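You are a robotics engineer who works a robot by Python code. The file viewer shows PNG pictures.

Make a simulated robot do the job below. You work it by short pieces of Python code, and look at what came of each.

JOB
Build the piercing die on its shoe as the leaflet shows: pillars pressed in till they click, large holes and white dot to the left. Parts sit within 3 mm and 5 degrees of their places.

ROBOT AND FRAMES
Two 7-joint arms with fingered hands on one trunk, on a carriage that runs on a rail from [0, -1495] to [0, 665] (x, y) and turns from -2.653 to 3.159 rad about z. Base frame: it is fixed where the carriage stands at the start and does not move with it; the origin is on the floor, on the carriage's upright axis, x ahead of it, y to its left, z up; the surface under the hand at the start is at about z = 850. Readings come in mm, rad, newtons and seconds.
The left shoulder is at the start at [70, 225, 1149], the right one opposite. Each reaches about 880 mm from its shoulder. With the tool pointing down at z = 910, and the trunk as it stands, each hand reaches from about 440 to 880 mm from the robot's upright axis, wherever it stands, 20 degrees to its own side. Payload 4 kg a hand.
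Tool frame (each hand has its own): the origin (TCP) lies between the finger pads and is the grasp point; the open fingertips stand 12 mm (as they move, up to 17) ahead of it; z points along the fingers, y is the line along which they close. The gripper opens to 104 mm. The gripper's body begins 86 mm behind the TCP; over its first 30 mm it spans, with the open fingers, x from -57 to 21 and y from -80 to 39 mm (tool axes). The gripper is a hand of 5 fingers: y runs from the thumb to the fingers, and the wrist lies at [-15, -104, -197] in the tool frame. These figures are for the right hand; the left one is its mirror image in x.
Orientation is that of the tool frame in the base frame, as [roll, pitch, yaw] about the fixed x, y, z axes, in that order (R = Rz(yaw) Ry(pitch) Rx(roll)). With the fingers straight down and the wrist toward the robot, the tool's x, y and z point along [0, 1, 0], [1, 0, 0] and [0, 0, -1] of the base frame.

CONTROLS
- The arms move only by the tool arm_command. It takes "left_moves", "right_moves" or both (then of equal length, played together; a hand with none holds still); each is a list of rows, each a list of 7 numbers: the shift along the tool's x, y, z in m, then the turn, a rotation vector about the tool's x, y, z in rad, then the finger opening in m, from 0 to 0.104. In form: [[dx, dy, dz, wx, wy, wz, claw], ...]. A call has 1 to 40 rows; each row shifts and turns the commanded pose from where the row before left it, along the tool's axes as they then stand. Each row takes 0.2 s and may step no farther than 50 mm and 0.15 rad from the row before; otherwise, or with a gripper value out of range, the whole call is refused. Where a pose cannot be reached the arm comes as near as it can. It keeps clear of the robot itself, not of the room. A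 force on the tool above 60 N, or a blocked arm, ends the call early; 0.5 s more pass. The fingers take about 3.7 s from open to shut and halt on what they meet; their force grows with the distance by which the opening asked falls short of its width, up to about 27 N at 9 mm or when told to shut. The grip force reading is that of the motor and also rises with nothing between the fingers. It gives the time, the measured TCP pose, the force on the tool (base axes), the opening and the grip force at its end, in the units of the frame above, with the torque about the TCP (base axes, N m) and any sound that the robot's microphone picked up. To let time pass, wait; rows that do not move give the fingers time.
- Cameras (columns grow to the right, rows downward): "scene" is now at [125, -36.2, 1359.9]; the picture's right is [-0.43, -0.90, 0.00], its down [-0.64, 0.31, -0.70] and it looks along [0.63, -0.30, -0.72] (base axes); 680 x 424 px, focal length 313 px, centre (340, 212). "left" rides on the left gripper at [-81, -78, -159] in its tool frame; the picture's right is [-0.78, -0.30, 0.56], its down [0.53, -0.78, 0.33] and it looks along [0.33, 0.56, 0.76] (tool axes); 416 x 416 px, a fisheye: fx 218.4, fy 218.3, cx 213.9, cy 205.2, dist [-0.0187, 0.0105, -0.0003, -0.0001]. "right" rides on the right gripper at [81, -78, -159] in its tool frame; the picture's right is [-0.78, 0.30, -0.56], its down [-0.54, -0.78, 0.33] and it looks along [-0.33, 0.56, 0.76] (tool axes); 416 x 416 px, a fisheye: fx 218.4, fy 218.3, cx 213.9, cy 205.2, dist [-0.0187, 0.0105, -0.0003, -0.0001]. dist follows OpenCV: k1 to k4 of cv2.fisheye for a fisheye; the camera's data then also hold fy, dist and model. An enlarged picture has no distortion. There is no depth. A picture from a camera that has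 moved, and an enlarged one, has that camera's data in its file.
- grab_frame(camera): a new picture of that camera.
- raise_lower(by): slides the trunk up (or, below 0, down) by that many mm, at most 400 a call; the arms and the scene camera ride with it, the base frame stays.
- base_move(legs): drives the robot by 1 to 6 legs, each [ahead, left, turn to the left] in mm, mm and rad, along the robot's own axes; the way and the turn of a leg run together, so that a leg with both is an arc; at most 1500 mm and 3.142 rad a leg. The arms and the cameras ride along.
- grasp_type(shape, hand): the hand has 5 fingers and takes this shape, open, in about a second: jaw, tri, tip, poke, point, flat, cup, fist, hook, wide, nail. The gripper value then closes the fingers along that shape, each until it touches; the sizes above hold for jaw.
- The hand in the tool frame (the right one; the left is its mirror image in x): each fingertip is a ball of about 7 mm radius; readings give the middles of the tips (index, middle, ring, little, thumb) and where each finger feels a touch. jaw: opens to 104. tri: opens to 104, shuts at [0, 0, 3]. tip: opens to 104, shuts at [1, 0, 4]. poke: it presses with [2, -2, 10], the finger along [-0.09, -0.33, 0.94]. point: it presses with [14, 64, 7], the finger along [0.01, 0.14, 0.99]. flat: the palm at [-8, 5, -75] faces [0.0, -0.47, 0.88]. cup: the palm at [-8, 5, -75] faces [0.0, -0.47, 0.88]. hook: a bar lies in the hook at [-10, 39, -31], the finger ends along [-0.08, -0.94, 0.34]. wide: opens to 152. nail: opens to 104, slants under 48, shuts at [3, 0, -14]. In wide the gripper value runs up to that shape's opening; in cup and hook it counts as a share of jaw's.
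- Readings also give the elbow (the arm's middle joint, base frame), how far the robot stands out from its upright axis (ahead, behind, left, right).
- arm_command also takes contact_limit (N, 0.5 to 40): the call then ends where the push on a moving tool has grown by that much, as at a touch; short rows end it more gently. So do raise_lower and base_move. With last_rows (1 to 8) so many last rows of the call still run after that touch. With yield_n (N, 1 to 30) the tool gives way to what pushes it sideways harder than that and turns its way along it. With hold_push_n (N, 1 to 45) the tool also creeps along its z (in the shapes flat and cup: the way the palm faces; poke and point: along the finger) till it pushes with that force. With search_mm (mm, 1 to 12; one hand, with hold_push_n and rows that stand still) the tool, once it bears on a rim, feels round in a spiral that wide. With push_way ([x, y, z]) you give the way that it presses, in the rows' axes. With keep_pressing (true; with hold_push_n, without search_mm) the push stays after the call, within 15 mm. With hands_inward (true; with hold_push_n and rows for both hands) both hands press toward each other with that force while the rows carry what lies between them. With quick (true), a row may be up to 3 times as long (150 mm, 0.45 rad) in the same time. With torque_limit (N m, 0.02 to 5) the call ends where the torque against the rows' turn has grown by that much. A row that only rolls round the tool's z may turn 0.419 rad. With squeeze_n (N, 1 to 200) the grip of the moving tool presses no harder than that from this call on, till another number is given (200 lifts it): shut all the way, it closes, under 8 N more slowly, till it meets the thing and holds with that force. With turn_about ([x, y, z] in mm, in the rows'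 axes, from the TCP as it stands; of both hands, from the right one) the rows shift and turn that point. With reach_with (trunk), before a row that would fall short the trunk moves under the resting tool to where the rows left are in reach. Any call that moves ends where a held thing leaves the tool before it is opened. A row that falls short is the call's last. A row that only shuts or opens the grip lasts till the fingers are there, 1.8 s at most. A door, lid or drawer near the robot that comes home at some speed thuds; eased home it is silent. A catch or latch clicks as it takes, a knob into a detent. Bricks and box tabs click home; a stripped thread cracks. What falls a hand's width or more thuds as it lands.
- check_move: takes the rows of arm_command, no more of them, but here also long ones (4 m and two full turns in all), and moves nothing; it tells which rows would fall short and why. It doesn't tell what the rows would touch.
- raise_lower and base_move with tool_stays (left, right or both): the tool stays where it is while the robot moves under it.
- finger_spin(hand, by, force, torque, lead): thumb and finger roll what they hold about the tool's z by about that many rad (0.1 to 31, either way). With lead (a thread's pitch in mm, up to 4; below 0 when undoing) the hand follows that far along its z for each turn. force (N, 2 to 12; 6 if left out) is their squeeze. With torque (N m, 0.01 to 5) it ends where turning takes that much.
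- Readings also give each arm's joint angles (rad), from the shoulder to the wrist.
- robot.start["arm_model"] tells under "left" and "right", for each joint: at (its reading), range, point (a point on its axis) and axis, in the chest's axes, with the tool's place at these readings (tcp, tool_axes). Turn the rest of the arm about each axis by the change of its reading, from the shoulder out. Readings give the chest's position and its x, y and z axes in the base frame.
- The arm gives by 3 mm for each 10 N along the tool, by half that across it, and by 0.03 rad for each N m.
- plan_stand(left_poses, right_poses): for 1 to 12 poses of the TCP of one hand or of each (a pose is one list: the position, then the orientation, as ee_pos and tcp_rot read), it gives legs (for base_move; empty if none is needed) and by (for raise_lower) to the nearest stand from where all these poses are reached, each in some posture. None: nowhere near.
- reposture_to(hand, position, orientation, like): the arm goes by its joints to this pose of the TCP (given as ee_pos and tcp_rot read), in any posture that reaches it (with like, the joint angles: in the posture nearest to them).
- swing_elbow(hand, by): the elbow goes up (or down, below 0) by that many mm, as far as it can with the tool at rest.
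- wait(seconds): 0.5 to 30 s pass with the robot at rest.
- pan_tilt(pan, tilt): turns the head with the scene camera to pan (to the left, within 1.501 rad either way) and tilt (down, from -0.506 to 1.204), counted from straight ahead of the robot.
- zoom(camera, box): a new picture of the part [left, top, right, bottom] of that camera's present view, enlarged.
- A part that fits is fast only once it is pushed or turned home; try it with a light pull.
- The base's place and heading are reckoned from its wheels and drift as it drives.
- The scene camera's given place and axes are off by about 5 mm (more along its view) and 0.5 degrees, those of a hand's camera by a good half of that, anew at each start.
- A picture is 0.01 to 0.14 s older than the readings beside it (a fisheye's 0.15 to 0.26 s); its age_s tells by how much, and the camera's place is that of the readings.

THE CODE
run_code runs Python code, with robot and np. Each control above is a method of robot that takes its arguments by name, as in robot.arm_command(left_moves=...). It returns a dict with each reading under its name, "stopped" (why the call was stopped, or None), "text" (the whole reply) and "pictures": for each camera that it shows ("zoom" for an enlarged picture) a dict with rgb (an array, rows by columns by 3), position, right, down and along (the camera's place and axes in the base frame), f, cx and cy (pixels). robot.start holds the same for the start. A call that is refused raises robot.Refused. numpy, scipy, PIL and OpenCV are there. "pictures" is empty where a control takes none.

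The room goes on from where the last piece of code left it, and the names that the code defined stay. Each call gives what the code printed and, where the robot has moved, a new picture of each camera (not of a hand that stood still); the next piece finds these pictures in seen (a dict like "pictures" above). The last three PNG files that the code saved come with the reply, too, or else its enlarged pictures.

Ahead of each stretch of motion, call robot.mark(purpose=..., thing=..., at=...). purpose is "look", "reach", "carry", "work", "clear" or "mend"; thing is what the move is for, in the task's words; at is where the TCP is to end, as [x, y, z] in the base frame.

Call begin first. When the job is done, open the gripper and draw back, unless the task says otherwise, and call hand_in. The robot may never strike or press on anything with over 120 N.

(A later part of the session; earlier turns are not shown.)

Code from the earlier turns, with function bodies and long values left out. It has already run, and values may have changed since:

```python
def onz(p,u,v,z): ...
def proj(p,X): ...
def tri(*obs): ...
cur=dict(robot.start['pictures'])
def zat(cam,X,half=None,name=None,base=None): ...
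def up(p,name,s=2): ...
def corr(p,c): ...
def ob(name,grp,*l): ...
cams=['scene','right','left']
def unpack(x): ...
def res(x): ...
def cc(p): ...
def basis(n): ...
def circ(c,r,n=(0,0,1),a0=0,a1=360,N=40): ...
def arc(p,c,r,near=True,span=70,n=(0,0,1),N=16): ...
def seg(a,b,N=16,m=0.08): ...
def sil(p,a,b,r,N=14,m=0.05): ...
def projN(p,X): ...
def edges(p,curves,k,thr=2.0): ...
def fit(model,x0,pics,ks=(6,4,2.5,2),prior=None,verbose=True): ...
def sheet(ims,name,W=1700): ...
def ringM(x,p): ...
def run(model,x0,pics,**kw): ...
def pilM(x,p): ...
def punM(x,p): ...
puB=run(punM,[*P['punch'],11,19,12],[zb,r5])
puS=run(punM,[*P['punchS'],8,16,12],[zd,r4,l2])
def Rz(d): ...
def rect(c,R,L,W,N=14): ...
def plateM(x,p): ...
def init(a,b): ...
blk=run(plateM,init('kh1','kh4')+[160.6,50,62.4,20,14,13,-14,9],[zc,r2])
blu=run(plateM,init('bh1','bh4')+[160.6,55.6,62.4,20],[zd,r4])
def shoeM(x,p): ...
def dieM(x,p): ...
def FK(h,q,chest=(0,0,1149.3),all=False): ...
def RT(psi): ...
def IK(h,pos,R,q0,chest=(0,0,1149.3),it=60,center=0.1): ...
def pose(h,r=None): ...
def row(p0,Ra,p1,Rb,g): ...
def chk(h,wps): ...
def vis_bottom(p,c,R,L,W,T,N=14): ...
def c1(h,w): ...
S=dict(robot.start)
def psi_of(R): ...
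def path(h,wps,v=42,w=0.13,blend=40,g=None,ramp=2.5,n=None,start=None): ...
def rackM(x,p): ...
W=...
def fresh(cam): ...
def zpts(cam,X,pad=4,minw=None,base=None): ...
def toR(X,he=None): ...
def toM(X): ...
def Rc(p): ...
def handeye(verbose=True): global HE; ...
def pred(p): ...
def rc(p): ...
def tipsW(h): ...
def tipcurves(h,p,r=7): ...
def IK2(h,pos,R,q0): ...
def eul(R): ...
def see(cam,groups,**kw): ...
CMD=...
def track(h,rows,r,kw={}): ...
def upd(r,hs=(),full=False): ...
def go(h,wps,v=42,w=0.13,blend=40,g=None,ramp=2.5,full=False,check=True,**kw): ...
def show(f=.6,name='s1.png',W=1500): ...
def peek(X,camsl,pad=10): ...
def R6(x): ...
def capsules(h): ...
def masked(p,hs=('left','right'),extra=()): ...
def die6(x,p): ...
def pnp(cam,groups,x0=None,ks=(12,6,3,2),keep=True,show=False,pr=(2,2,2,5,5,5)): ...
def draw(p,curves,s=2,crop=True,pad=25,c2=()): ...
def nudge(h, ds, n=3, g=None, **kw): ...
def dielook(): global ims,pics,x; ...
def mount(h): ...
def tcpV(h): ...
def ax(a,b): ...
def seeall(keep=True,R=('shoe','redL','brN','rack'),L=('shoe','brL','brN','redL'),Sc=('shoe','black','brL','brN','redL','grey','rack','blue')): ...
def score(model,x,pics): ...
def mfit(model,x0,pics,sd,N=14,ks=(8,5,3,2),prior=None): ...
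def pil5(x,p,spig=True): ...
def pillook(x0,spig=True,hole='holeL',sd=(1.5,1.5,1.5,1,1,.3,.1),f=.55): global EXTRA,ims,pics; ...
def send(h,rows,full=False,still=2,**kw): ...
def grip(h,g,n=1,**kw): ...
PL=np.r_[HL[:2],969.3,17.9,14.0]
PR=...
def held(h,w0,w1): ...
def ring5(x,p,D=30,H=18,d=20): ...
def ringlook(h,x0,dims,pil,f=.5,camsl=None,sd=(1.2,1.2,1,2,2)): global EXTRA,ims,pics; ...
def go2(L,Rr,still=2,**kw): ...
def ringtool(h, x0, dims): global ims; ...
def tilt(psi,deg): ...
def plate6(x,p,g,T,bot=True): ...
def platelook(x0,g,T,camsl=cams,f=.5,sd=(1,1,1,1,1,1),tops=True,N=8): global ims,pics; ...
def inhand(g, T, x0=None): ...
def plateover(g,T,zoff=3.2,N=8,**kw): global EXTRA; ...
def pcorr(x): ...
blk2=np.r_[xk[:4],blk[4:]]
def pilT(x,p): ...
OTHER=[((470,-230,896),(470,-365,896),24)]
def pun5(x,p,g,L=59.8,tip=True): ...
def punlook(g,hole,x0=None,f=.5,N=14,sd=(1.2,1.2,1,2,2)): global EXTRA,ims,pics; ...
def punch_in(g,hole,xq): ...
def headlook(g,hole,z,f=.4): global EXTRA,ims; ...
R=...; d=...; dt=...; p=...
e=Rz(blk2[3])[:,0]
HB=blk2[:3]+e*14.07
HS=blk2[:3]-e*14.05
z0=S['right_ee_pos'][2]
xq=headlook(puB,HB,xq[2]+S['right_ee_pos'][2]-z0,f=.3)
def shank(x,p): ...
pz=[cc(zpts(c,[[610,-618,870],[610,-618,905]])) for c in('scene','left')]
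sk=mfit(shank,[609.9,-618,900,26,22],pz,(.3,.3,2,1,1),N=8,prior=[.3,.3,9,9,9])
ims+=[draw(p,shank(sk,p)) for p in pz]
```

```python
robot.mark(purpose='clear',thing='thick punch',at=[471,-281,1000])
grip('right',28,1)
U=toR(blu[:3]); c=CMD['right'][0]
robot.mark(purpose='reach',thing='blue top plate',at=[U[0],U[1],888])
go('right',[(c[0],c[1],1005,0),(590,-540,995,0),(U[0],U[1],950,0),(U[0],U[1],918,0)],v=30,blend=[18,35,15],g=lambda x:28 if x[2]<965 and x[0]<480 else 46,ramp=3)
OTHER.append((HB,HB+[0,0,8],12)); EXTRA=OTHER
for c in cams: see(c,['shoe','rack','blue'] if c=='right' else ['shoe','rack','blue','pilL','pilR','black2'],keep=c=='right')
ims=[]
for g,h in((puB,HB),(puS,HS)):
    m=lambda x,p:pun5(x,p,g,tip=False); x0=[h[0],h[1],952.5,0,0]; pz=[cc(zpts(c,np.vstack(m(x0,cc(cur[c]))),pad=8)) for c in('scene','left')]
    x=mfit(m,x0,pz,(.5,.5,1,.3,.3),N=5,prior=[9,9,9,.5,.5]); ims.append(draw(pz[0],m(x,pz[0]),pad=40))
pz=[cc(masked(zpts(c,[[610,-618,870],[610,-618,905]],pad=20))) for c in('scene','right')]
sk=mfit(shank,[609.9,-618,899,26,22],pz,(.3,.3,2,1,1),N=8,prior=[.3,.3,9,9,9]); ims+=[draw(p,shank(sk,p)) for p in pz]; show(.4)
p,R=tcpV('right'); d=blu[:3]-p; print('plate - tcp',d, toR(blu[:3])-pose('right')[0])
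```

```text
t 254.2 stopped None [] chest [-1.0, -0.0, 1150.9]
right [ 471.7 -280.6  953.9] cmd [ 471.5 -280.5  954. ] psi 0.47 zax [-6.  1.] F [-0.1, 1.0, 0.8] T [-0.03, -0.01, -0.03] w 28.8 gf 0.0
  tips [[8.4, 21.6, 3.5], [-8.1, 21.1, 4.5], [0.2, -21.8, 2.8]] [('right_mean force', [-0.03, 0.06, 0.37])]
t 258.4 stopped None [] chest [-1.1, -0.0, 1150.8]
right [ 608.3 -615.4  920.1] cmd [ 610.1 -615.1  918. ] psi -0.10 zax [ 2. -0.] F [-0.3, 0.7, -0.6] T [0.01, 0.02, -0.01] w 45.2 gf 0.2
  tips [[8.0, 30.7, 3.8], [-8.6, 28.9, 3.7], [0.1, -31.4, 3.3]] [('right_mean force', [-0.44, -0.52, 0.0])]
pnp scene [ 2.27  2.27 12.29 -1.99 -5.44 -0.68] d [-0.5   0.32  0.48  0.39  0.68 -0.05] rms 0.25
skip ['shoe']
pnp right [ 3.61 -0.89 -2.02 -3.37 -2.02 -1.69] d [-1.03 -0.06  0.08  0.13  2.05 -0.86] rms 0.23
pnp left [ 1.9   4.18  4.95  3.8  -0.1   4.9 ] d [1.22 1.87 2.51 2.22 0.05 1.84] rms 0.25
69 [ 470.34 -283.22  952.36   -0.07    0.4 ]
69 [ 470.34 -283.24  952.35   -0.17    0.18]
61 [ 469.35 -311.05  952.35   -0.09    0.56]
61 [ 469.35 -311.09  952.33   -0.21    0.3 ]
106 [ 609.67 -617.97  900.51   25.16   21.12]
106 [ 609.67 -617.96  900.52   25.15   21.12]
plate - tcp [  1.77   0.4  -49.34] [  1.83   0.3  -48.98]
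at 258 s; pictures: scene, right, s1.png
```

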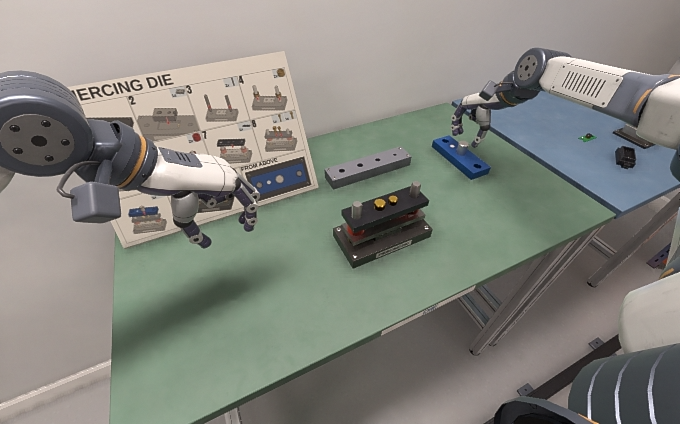

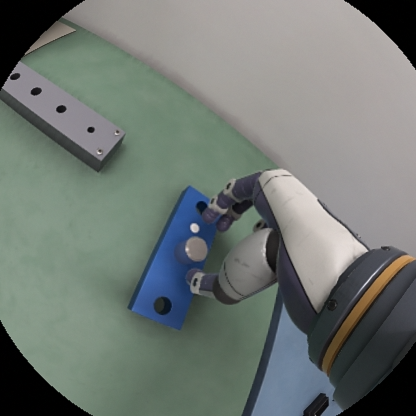

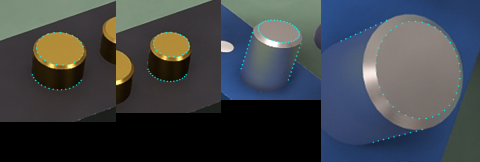

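```python
nudge('right',[(2.3,0.3,-14),(2.3,0.3,-32.5)],n=[2,3],g=38)
see('right',['rack','blue'],keep=False)
p,R=tcpV('right'); d=blu[:3]-p; dt=R.T@d; print('shank in tool',dt)
if abs(dt[0])>1.2 or abs(dt[1]+.7)>1.6:
    nudge('right',[(d[0]+.7,d[1],0)],n=2,g=33,squeeze_n=7)
    see('right',['rack','blue'],keep=False); p,R=tcpV('right'); d=blu[:3]-p; dt=R.T@d; print('shank in tool',dt)
ims=[np.zeros((8,8,3),'uint8')];show(1)
if abs(dt[0])<2 and abs(dt[1]+.7)<2.3:
    grip('right',0,2,squeeze_n=7)
    if held('right',12,27):
        robot.mark(purpose='carry',thing='blue top plate',at=[470.5,-296.5,980])
        nudge('right',[(0,0,0.5),(0,0,6),(0,0,16)],n=[2,4,4],squeeze_n=16,still=3)
        W.pop('blue'); see('right',['rack'],keep=False); see('scene',['shoe','rack','pilL','pilR','black2'],keep=False)
        p,R=tcpV('right'); xb=platelook([*blu[:2],p[2]-dt[2]-.5,blu[3],0,0],blu,22,['scene','right'],tops=False,f=.35); print('in tool',R.T@(xb[:3]-p))
```

```text
t 259.8 stopped None [] chest [-1.1, -0.0, 1149.5]
right [ 610.9 -616.7  887.9] cmd [ 612.4 -614.8  885.5] psi -0.10 zax [-1.  0.] F [0.7, -0.1, -0.3] T [0.0, 0.01, 0.01] w 38.8 gf 0.0
  tips [[9.2, 26.0, 4.2], [-9.7, 26.1, 4.1], [0.4, -26.9, 2.7]] [('right_mean force', [0.17, -0.1, -0.54])]
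pnp right [ 4.96 -1.75 -2.02 -2.74 -2.61 -0.65] d [ 0.39 -0.95 -0.06  0.77  1.47  0.18] rms 0.22
shank in tool [ 1.26 -1.01 15.82]
t 261.2 stopped None [] chest [-1.1, -0.1, 1149.5]
right [ 609.7 -613.8  886.2] cmd [ 612.2 -613.6  885.5] psi -0.10 zax [ 2. -0.] F [0.3, -0.2, -0.7] T [0.0, -0.05, 0.0] w 31.8 gf 0.0
  tips [[10.0, 23.1, 3.9], [-9.4, 22.1, 4.2], [0.4, -25.2, 3.0]] [('right_mean force', [0.18, 0.03, -0.19])]
pnp right [ 3.98 -1.29 -1.28 -3.58 -2.88  0.83] d [-0.58 -0.5   0.69 -0.08  1.19  1.66] rms 0.22
shank in tool [ 0.09 -0.72 14.97]
t 263.2 stopped None [] chest [-0.9, -0.1, 1149.5]
right [ 609.9 -613.8  886. ] cmd [ 612.2 -613.6  885.5] psi -0.10 zax [ 2. -0.] F [0.4, -0.5, 0.3] T [-0.01, 0.03, -0.01] w 17.3 gf 5.0
  tips [[9.1, 14.4, 3.7], [-7.1, 14.0, 4.9], [-1.0, -20.2, 3.5]] [('right_mean force', [0.74, 0.15, 0.11]), ('right_touch', [[6.3, 8.8, 4.5], [-5.1, 9.4, 3.7], None, None, [1.3, -13.2, 2.1]])]
t 266.7 stopped None [] chest [0.5, -1.3, 1149.7]
right [ 611.4 -614.3  902.6] cmd [ 612.2 -613.6  901.5] psi -0.10 zax [-1.  0.] F [0.3, 0.2, -5.1] T [0.02, -0.02, -0.02] w 13.9 gf 15.8
  tips [[9.7, 12.8, 4.6], [-10.4, 11.4, 4.2], [0.1, -18.7, 2.8]] [('right_mean force', [-0.01, 0.07, -5.1]), ('right_touch', [[5.6, 9.1, 5.1], [-6.5, 8.5, 4.1], None, None, [0.9, -13.9, 2.5]])]
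pnp right [ 6.1  -0.49 -1.29 -2.22 -3.93 -0.01] d [1.51 0.33 0.73 1.28 0.15 0.82] rms 0.10
pnp scene [ 2.51  2.33 12.39 -1.93 -5.78 -0.67] d [-0.26  0.39  0.57  0.45  0.34 -0.04] rms 0.23
246 [ 610.64 -617.9   885.23   -1.61   -0.55    0.91]
246 [ 610.64 -617.9   885.23   -1.61   -0.55    0.91]
in tool [-0.09 -0.82 15.86]
at 267 s; pictures: scene, right, s1.png
```

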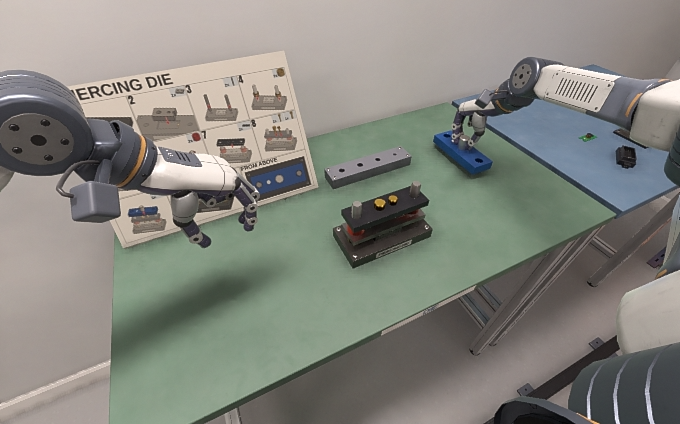

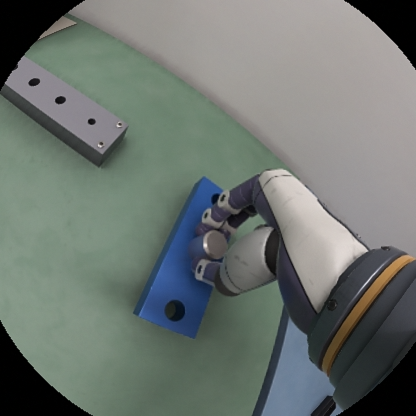

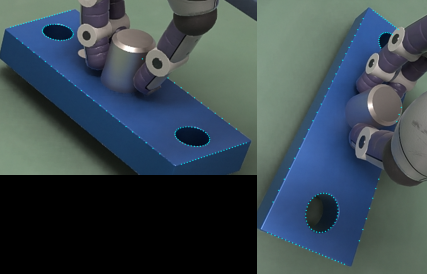

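```python
go('right',[(608,-610,945,4),(545,-500,1037,45),(472,-320,1037,88),(470.4,-295.5,1037,91.5),(470.4,-295.5,1018,91.5)],v=22,w=0.09,blend=[30,45,12,7],ramp=4,still=3,squeeze_n=13)
VIS={c:['shoe','rack'] for c in cams}
W['pilL']=lambda p:sil(p,[*PL[:2],944],[*PL[:2],960],8.95,8); W['pilR']=lambda p:sil(p,[*PR[:2],944],[*PR[:2],960],8.95,8)
for c in cams: VIS[c]+=['black2']
xb=plateover(blu,22,zoff=15.9,f=.4,sd=(1,1,1,1.5,1.5,1.5))
```

```text
t 272.4 stopped None [] chest [1.3, 1.0, 1150.6]
right [ 467.4 -296.9 1017.1] cmd [ 470.4 -295.5 1018. ] psi 91.75 zax [-1.  3.] F [-1.1, 0.0, -6.2] T [0.01, 0.03, 0.04] w 14.0 gf 13.3
  tips [[9.7, 12.8, 4.6], [-9.5, 12.7, 4.0], [0.1, -18.7, 2.8]] [('right_mean force', [-0.01, 0.13, -5.44]), ('right_touch', [[5.6, 8.6, 3.9], [-6.1, 8.2, 4.3], None, None, [1.4, -14.2, 2.9]])]
pnp scene [ 2.32  2.45 12.46 -1.72 -5.51 -0.92] d [-0.44  0.5   0.65  0.66  0.62 -0.29] rms 0.27
pnp right [ 1.23 -1.83 -2.64 -5.13 -4.25 -3.1 ] d [-0.5   0.41  1.3  -0.53 -0.09 -1.5 ] rms 0.16
pnp left [0.64 2.92 4.96 2.37 0.04 4.15] d [-0.04  0.6   2.52  0.78  0.19  1.09] rms 0.24
296 [ 466.99 -300.21 1000.77   92.35   -0.47   -0.4 ]
296 [ 466.99 -300.21 1000.77   92.35   -0.47   -0.4 ]
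left hole - pillar [-5.38 -2.79  8.95] right [-0.18 -2.75 10.  ]
in tool [-0.35 -1.21 15.24]
at 272 s; pictures: scene, right, s1.png
```

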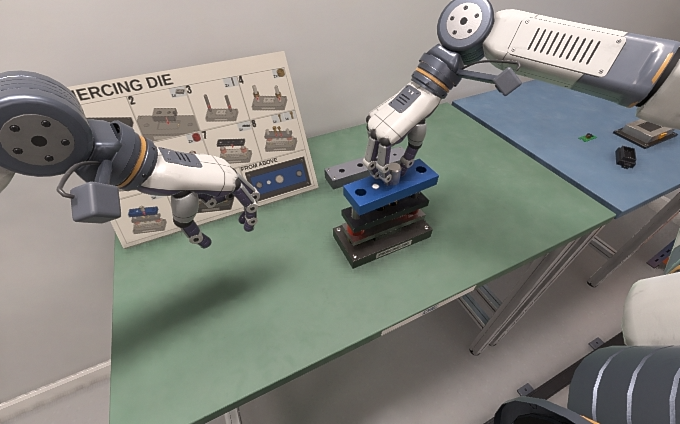

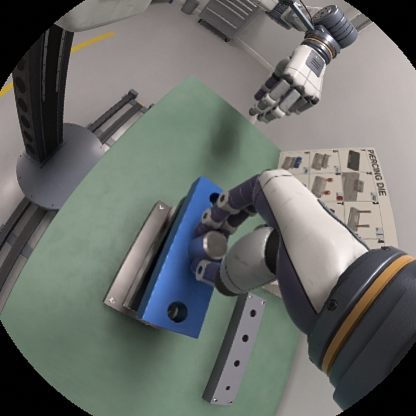

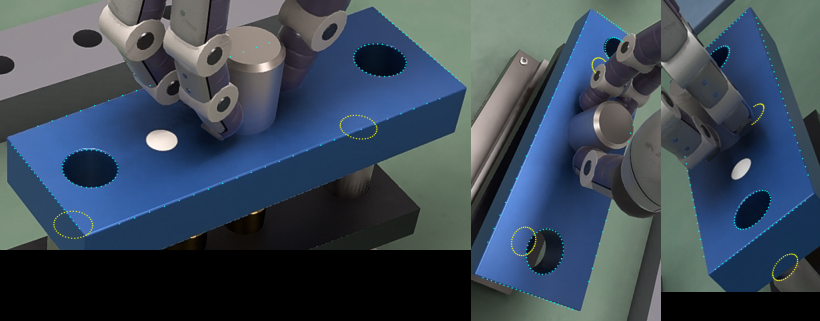

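```python
c=pcorr(xb); c[:2]*=0.9; c[2]=-6; nudge('right',[c],n=5,still=3)
xb=plateover(blu,22,zoff=15.5,f=.4,N=6); c=pcorr(xb); print(c)
def blue_down():
    global xb
    dz=962-xb[2]; e=np.array([0,0,1,0,0,0])
    nudge('right',[c-1.2*e,c-10*e,c+(dz+4)*e,c+(dz-6)*e],n=[3,5,6,6],contact_limit=6)
    if S['stopped']: upd(robot.wait(seconds=0.5),['right'])
    xb=plateover(blu,22,zoff=15.5,f=.4,N=5)
if np.hypot(*c[:2])<1.6 and abs(c[3])<1 and abs(c[4])<1.2: blue_down()
```

```text
t 274.3 stopped None [] chest [1.3, 1.0, 1150.6]
right [ 469.3 -293.2 1010.5] cmd [ 473.  -293.2 1012. ] psi 89.16 zax [ 0. 12.] F [-0.3, -0.4, -5.1] T [0.01, 0.03, -0.01] w 13.1 gf 12.8
  tips [[9.7, 12.8, 4.6], [-9.1, 12.7, 4.5], [-0.4, -19.3, 3.2]] [('right_mean force', [-0.43, -0.56, -4.78]), ('right_touch', [[6.4, 8.8, 4.4], [-6.8, 8.6, 4.0], None, None, [0.4, -14.1, 3.4]])]
pnp scene [ 2.3   2.43 12.42 -1.78 -5.34 -1.11] d [-0.46  0.49  0.61  0.6   0.78 -0.48] rms 0.28
pnp right [ 1.06 -2.24 -3.96 -5.7  -4.03 -1.74] d [-0.73 -0.07 -0.04 -1.12  0.1  -0.14] rms 0.15
pnp left [ 0.77  2.72  5.02  2.28 -0.3   4.18] d [ 0.09  0.41  2.58  0.7  -0.15  1.12] rms 0.24
327 [ 470.15 -296.79  994.97   89.29   -0.52    0.58]
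327 [ 470.15 -296.79  994.97   89.29   -0.52    0.58]
left hole - pillar [0.73 0.67 3.1 ] right [-0.72  0.6   4.24]
in tool [-0.3  -1.29 15.9 ]
[-0.22 -0.83  0.    0.67  0.67 -0.88]
t 278.9 stopped stopped in row 21 (right hand): the force on the tool changed by as much as was asked; the commanded pose now lies on the row's line, as far along as the tool got ["stopped in row 21 (right hand): the force on the tool changed by as much as was asked; the commanded pose now lies on the row's line, as far along as the tool got"] chest [0.9, 1.1, 1150.5]
right [ 469.5 -292.7  978.6] cmd [ 469.5 -292.7  978.6] psi 89.75 zax [14. 20.] F [-1.3, 1.2, -4.2] T [0.03, -0.01, 0.01] w 13.6 gf 13.1
  tips [[8.3, 12.0, 3.2], [-8.8, 12.1, 4.2], [-1.1, -20.0, 3.2]] [('right_touch', [[6.4, 9.1, 4.5], [-6.0, 7.7, 4.3], None, None, [-0.4, -14.8, 2.8]])]
t 279.4 stopped None [] chest [1.0, 1.1, 1150.6]
right [ 469.5 -292.6  978.6] cmd [ 469.5 -292.7  978.6] psi 89.75 zax [14. 20.] F [-1.1, 1.0, -4.6] T [-0.02, -0.03, 0.01] w 13.6 gf 12.7
  tips [[8.3, 12.0, 3.2], [-8.8, 12.1, 4.2], [-1.1, -20.0, 3.2]] [('right_mean force', [-1.19, 0.39, -3.87]), ('right_touch', [[5.8, 9.2, 4.6], [-6.0, 8.0, 4.1], None, None, [0.4, -14.4, 2.1]])]
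pnp scene [ 2.36  1.78 11.78 -2.78 -5.53 -0.85] d [-0.41 -0.17 -0.03 -0.4   0.59 -0.22] rms 0.30
pnp right [ 0.95 -2.9  -4.49 -5.21 -3.38 -4.03] d [-0.77 -0.8  -0.67 -0.62  0.76 -2.4 ] rms 0.13
pnp left [ 0.66  2.3   5.02  1.6  -0.    4.01] d [-0.02 -0.01  2.59  0.02  0.15  0.95] rms 0.19
259 [ 470.   -298.02  962.14   90.03    0.22    0.18]
259 [ 470.   -298.02  962.14   90.03    0.22    0.18]
left hole - pillar [ -0.07  -0.28 -28.92] right [  0.08  -0.36 -29.4 ]
in tool [ 0.09 -1.88 15.42]
at 279 s; pictures: scene, right, s1.png
```

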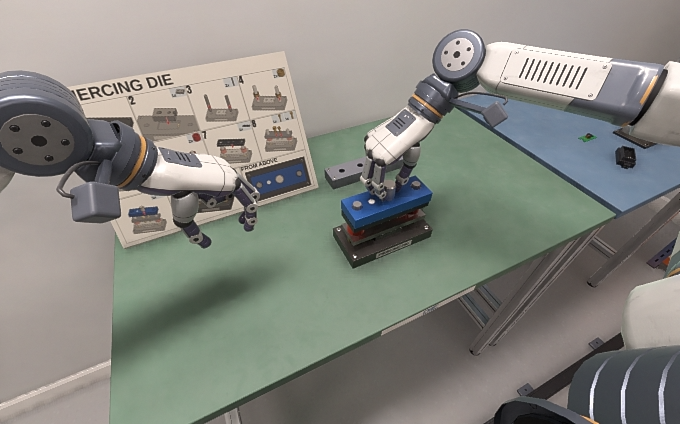

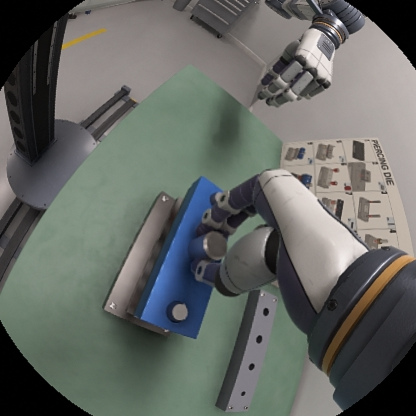

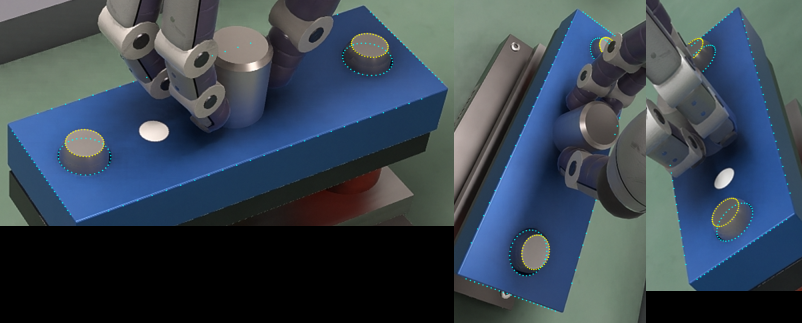

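```python
robot.mark(purpose='clear',thing='blue top plate',at=[430,-510,1080])
grip('right',42,1); c=CMD['right'][0]
go('right',[(c[0],c[1],1060,90),(430,-510,1080,65)],v=30,blend=30,g=lambda x:42 if x[2]<1020 else 70,ramp=3)
for c in cams: see(c,['shoe','rack'],keep=False)
xb=platelook([470,-297.6,962,90,0,0],blu,22,N=3,f=.3)
ims=[]
for c in ('scene','left','right'):
    p=zpts(c,[[425,-207,848],[425,-388,848],[515,-207,873],[515,-388,873],[470,-297,995],[498,-378,962],[498,-217,962]],pad=6); ims.append(draw(p,[],crop=False,s=1))
show(1,W=1600)
```

```text
t 281.6 stopped None [] chest [0.9, 1.3, 1150.7]
right [ 472.7 -294.1  977. ] cmd [ 469.5 -292.7  978.6] psi 89.64 zax [14. 19.] F [-0.1, 0.3, 0.6] T [-0.01, 0.0, -0.03] w 42.7 gf 0.0
  tips [[8.9, 27.3, 4.4], [-9.6, 28.5, 3.3], [-0.2, -28.8, 2.8]] [('right_mean force', [-0.2, 0.06, -0.37])]
t 284.8 stopped None [] chest [0.8, 1.3, 1150.2]
right [ 432.4 -512.1 1077.6] cmd [ 430. -510. 1080.] psi 64.87 zax [-0.  4.] F [0.4, -0.4, 0.6] T [-0.03, -0.01, 0.0] w 67.9 gf 0.0
  tips [[9.0, 42.5, 3.4], [-7.8, 42.4, 3.8], [-0.5, -42.8, 3.0]] [('right_mean force', [0.19, -0.17, -0.26])]
pnp scene [ 2.81  2.03 11.94 -2.28 -6.15 -0.58] d [ 0.05  0.09  0.13  0.1  -0.02  0.05] rms 0.14
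pnp right [ 1.39 -1.18 -4.21 -3.76 -3.89  0.9 ] d [-0.51 -0.07  0.43  0.51  0.03  2.37] rms 0.24
pnp left [ 1.8   1.4   3.11  1.03 -0.72  4.8 ] d [ 1.13 -0.92  0.67 -0.55 -0.56  1.74] rms 0.18
307 [ 470.05 -298.32  962.02   89.97    0.08    0.02]
307 [ 470.05 -298.32  962.02   89.97    0.08    0.02]
at 285 s; pictures: scene, right, s1.png
```

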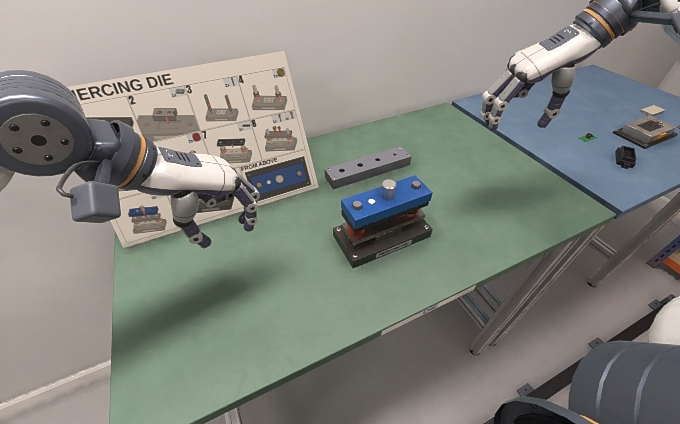

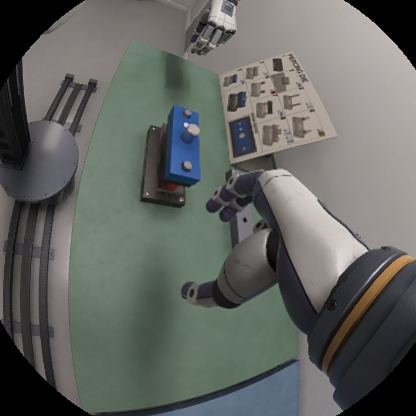

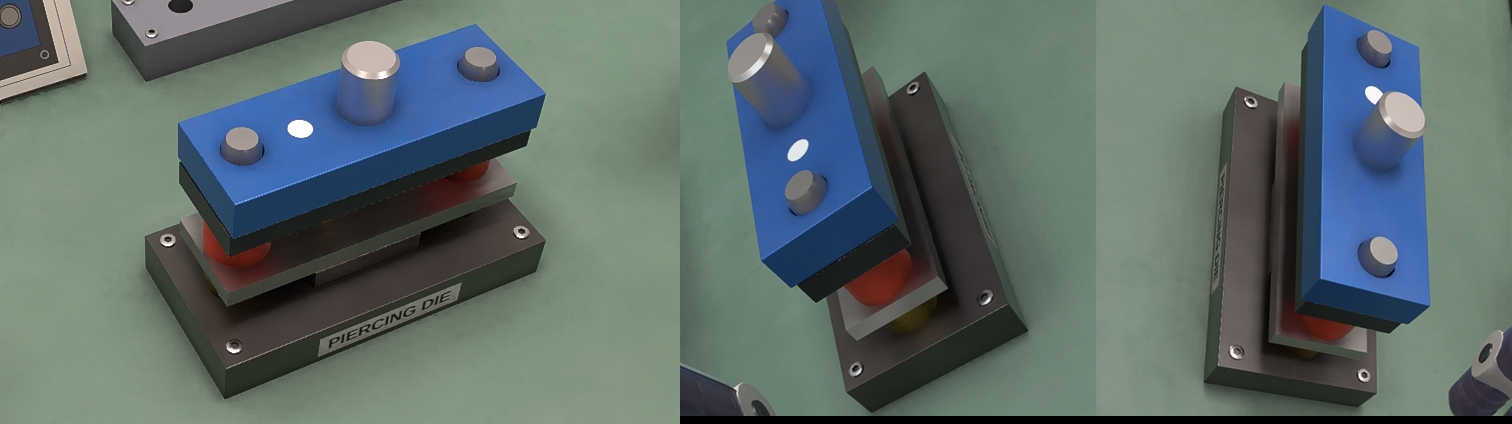

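Request:
hand_in()

```text
Handed in.
```

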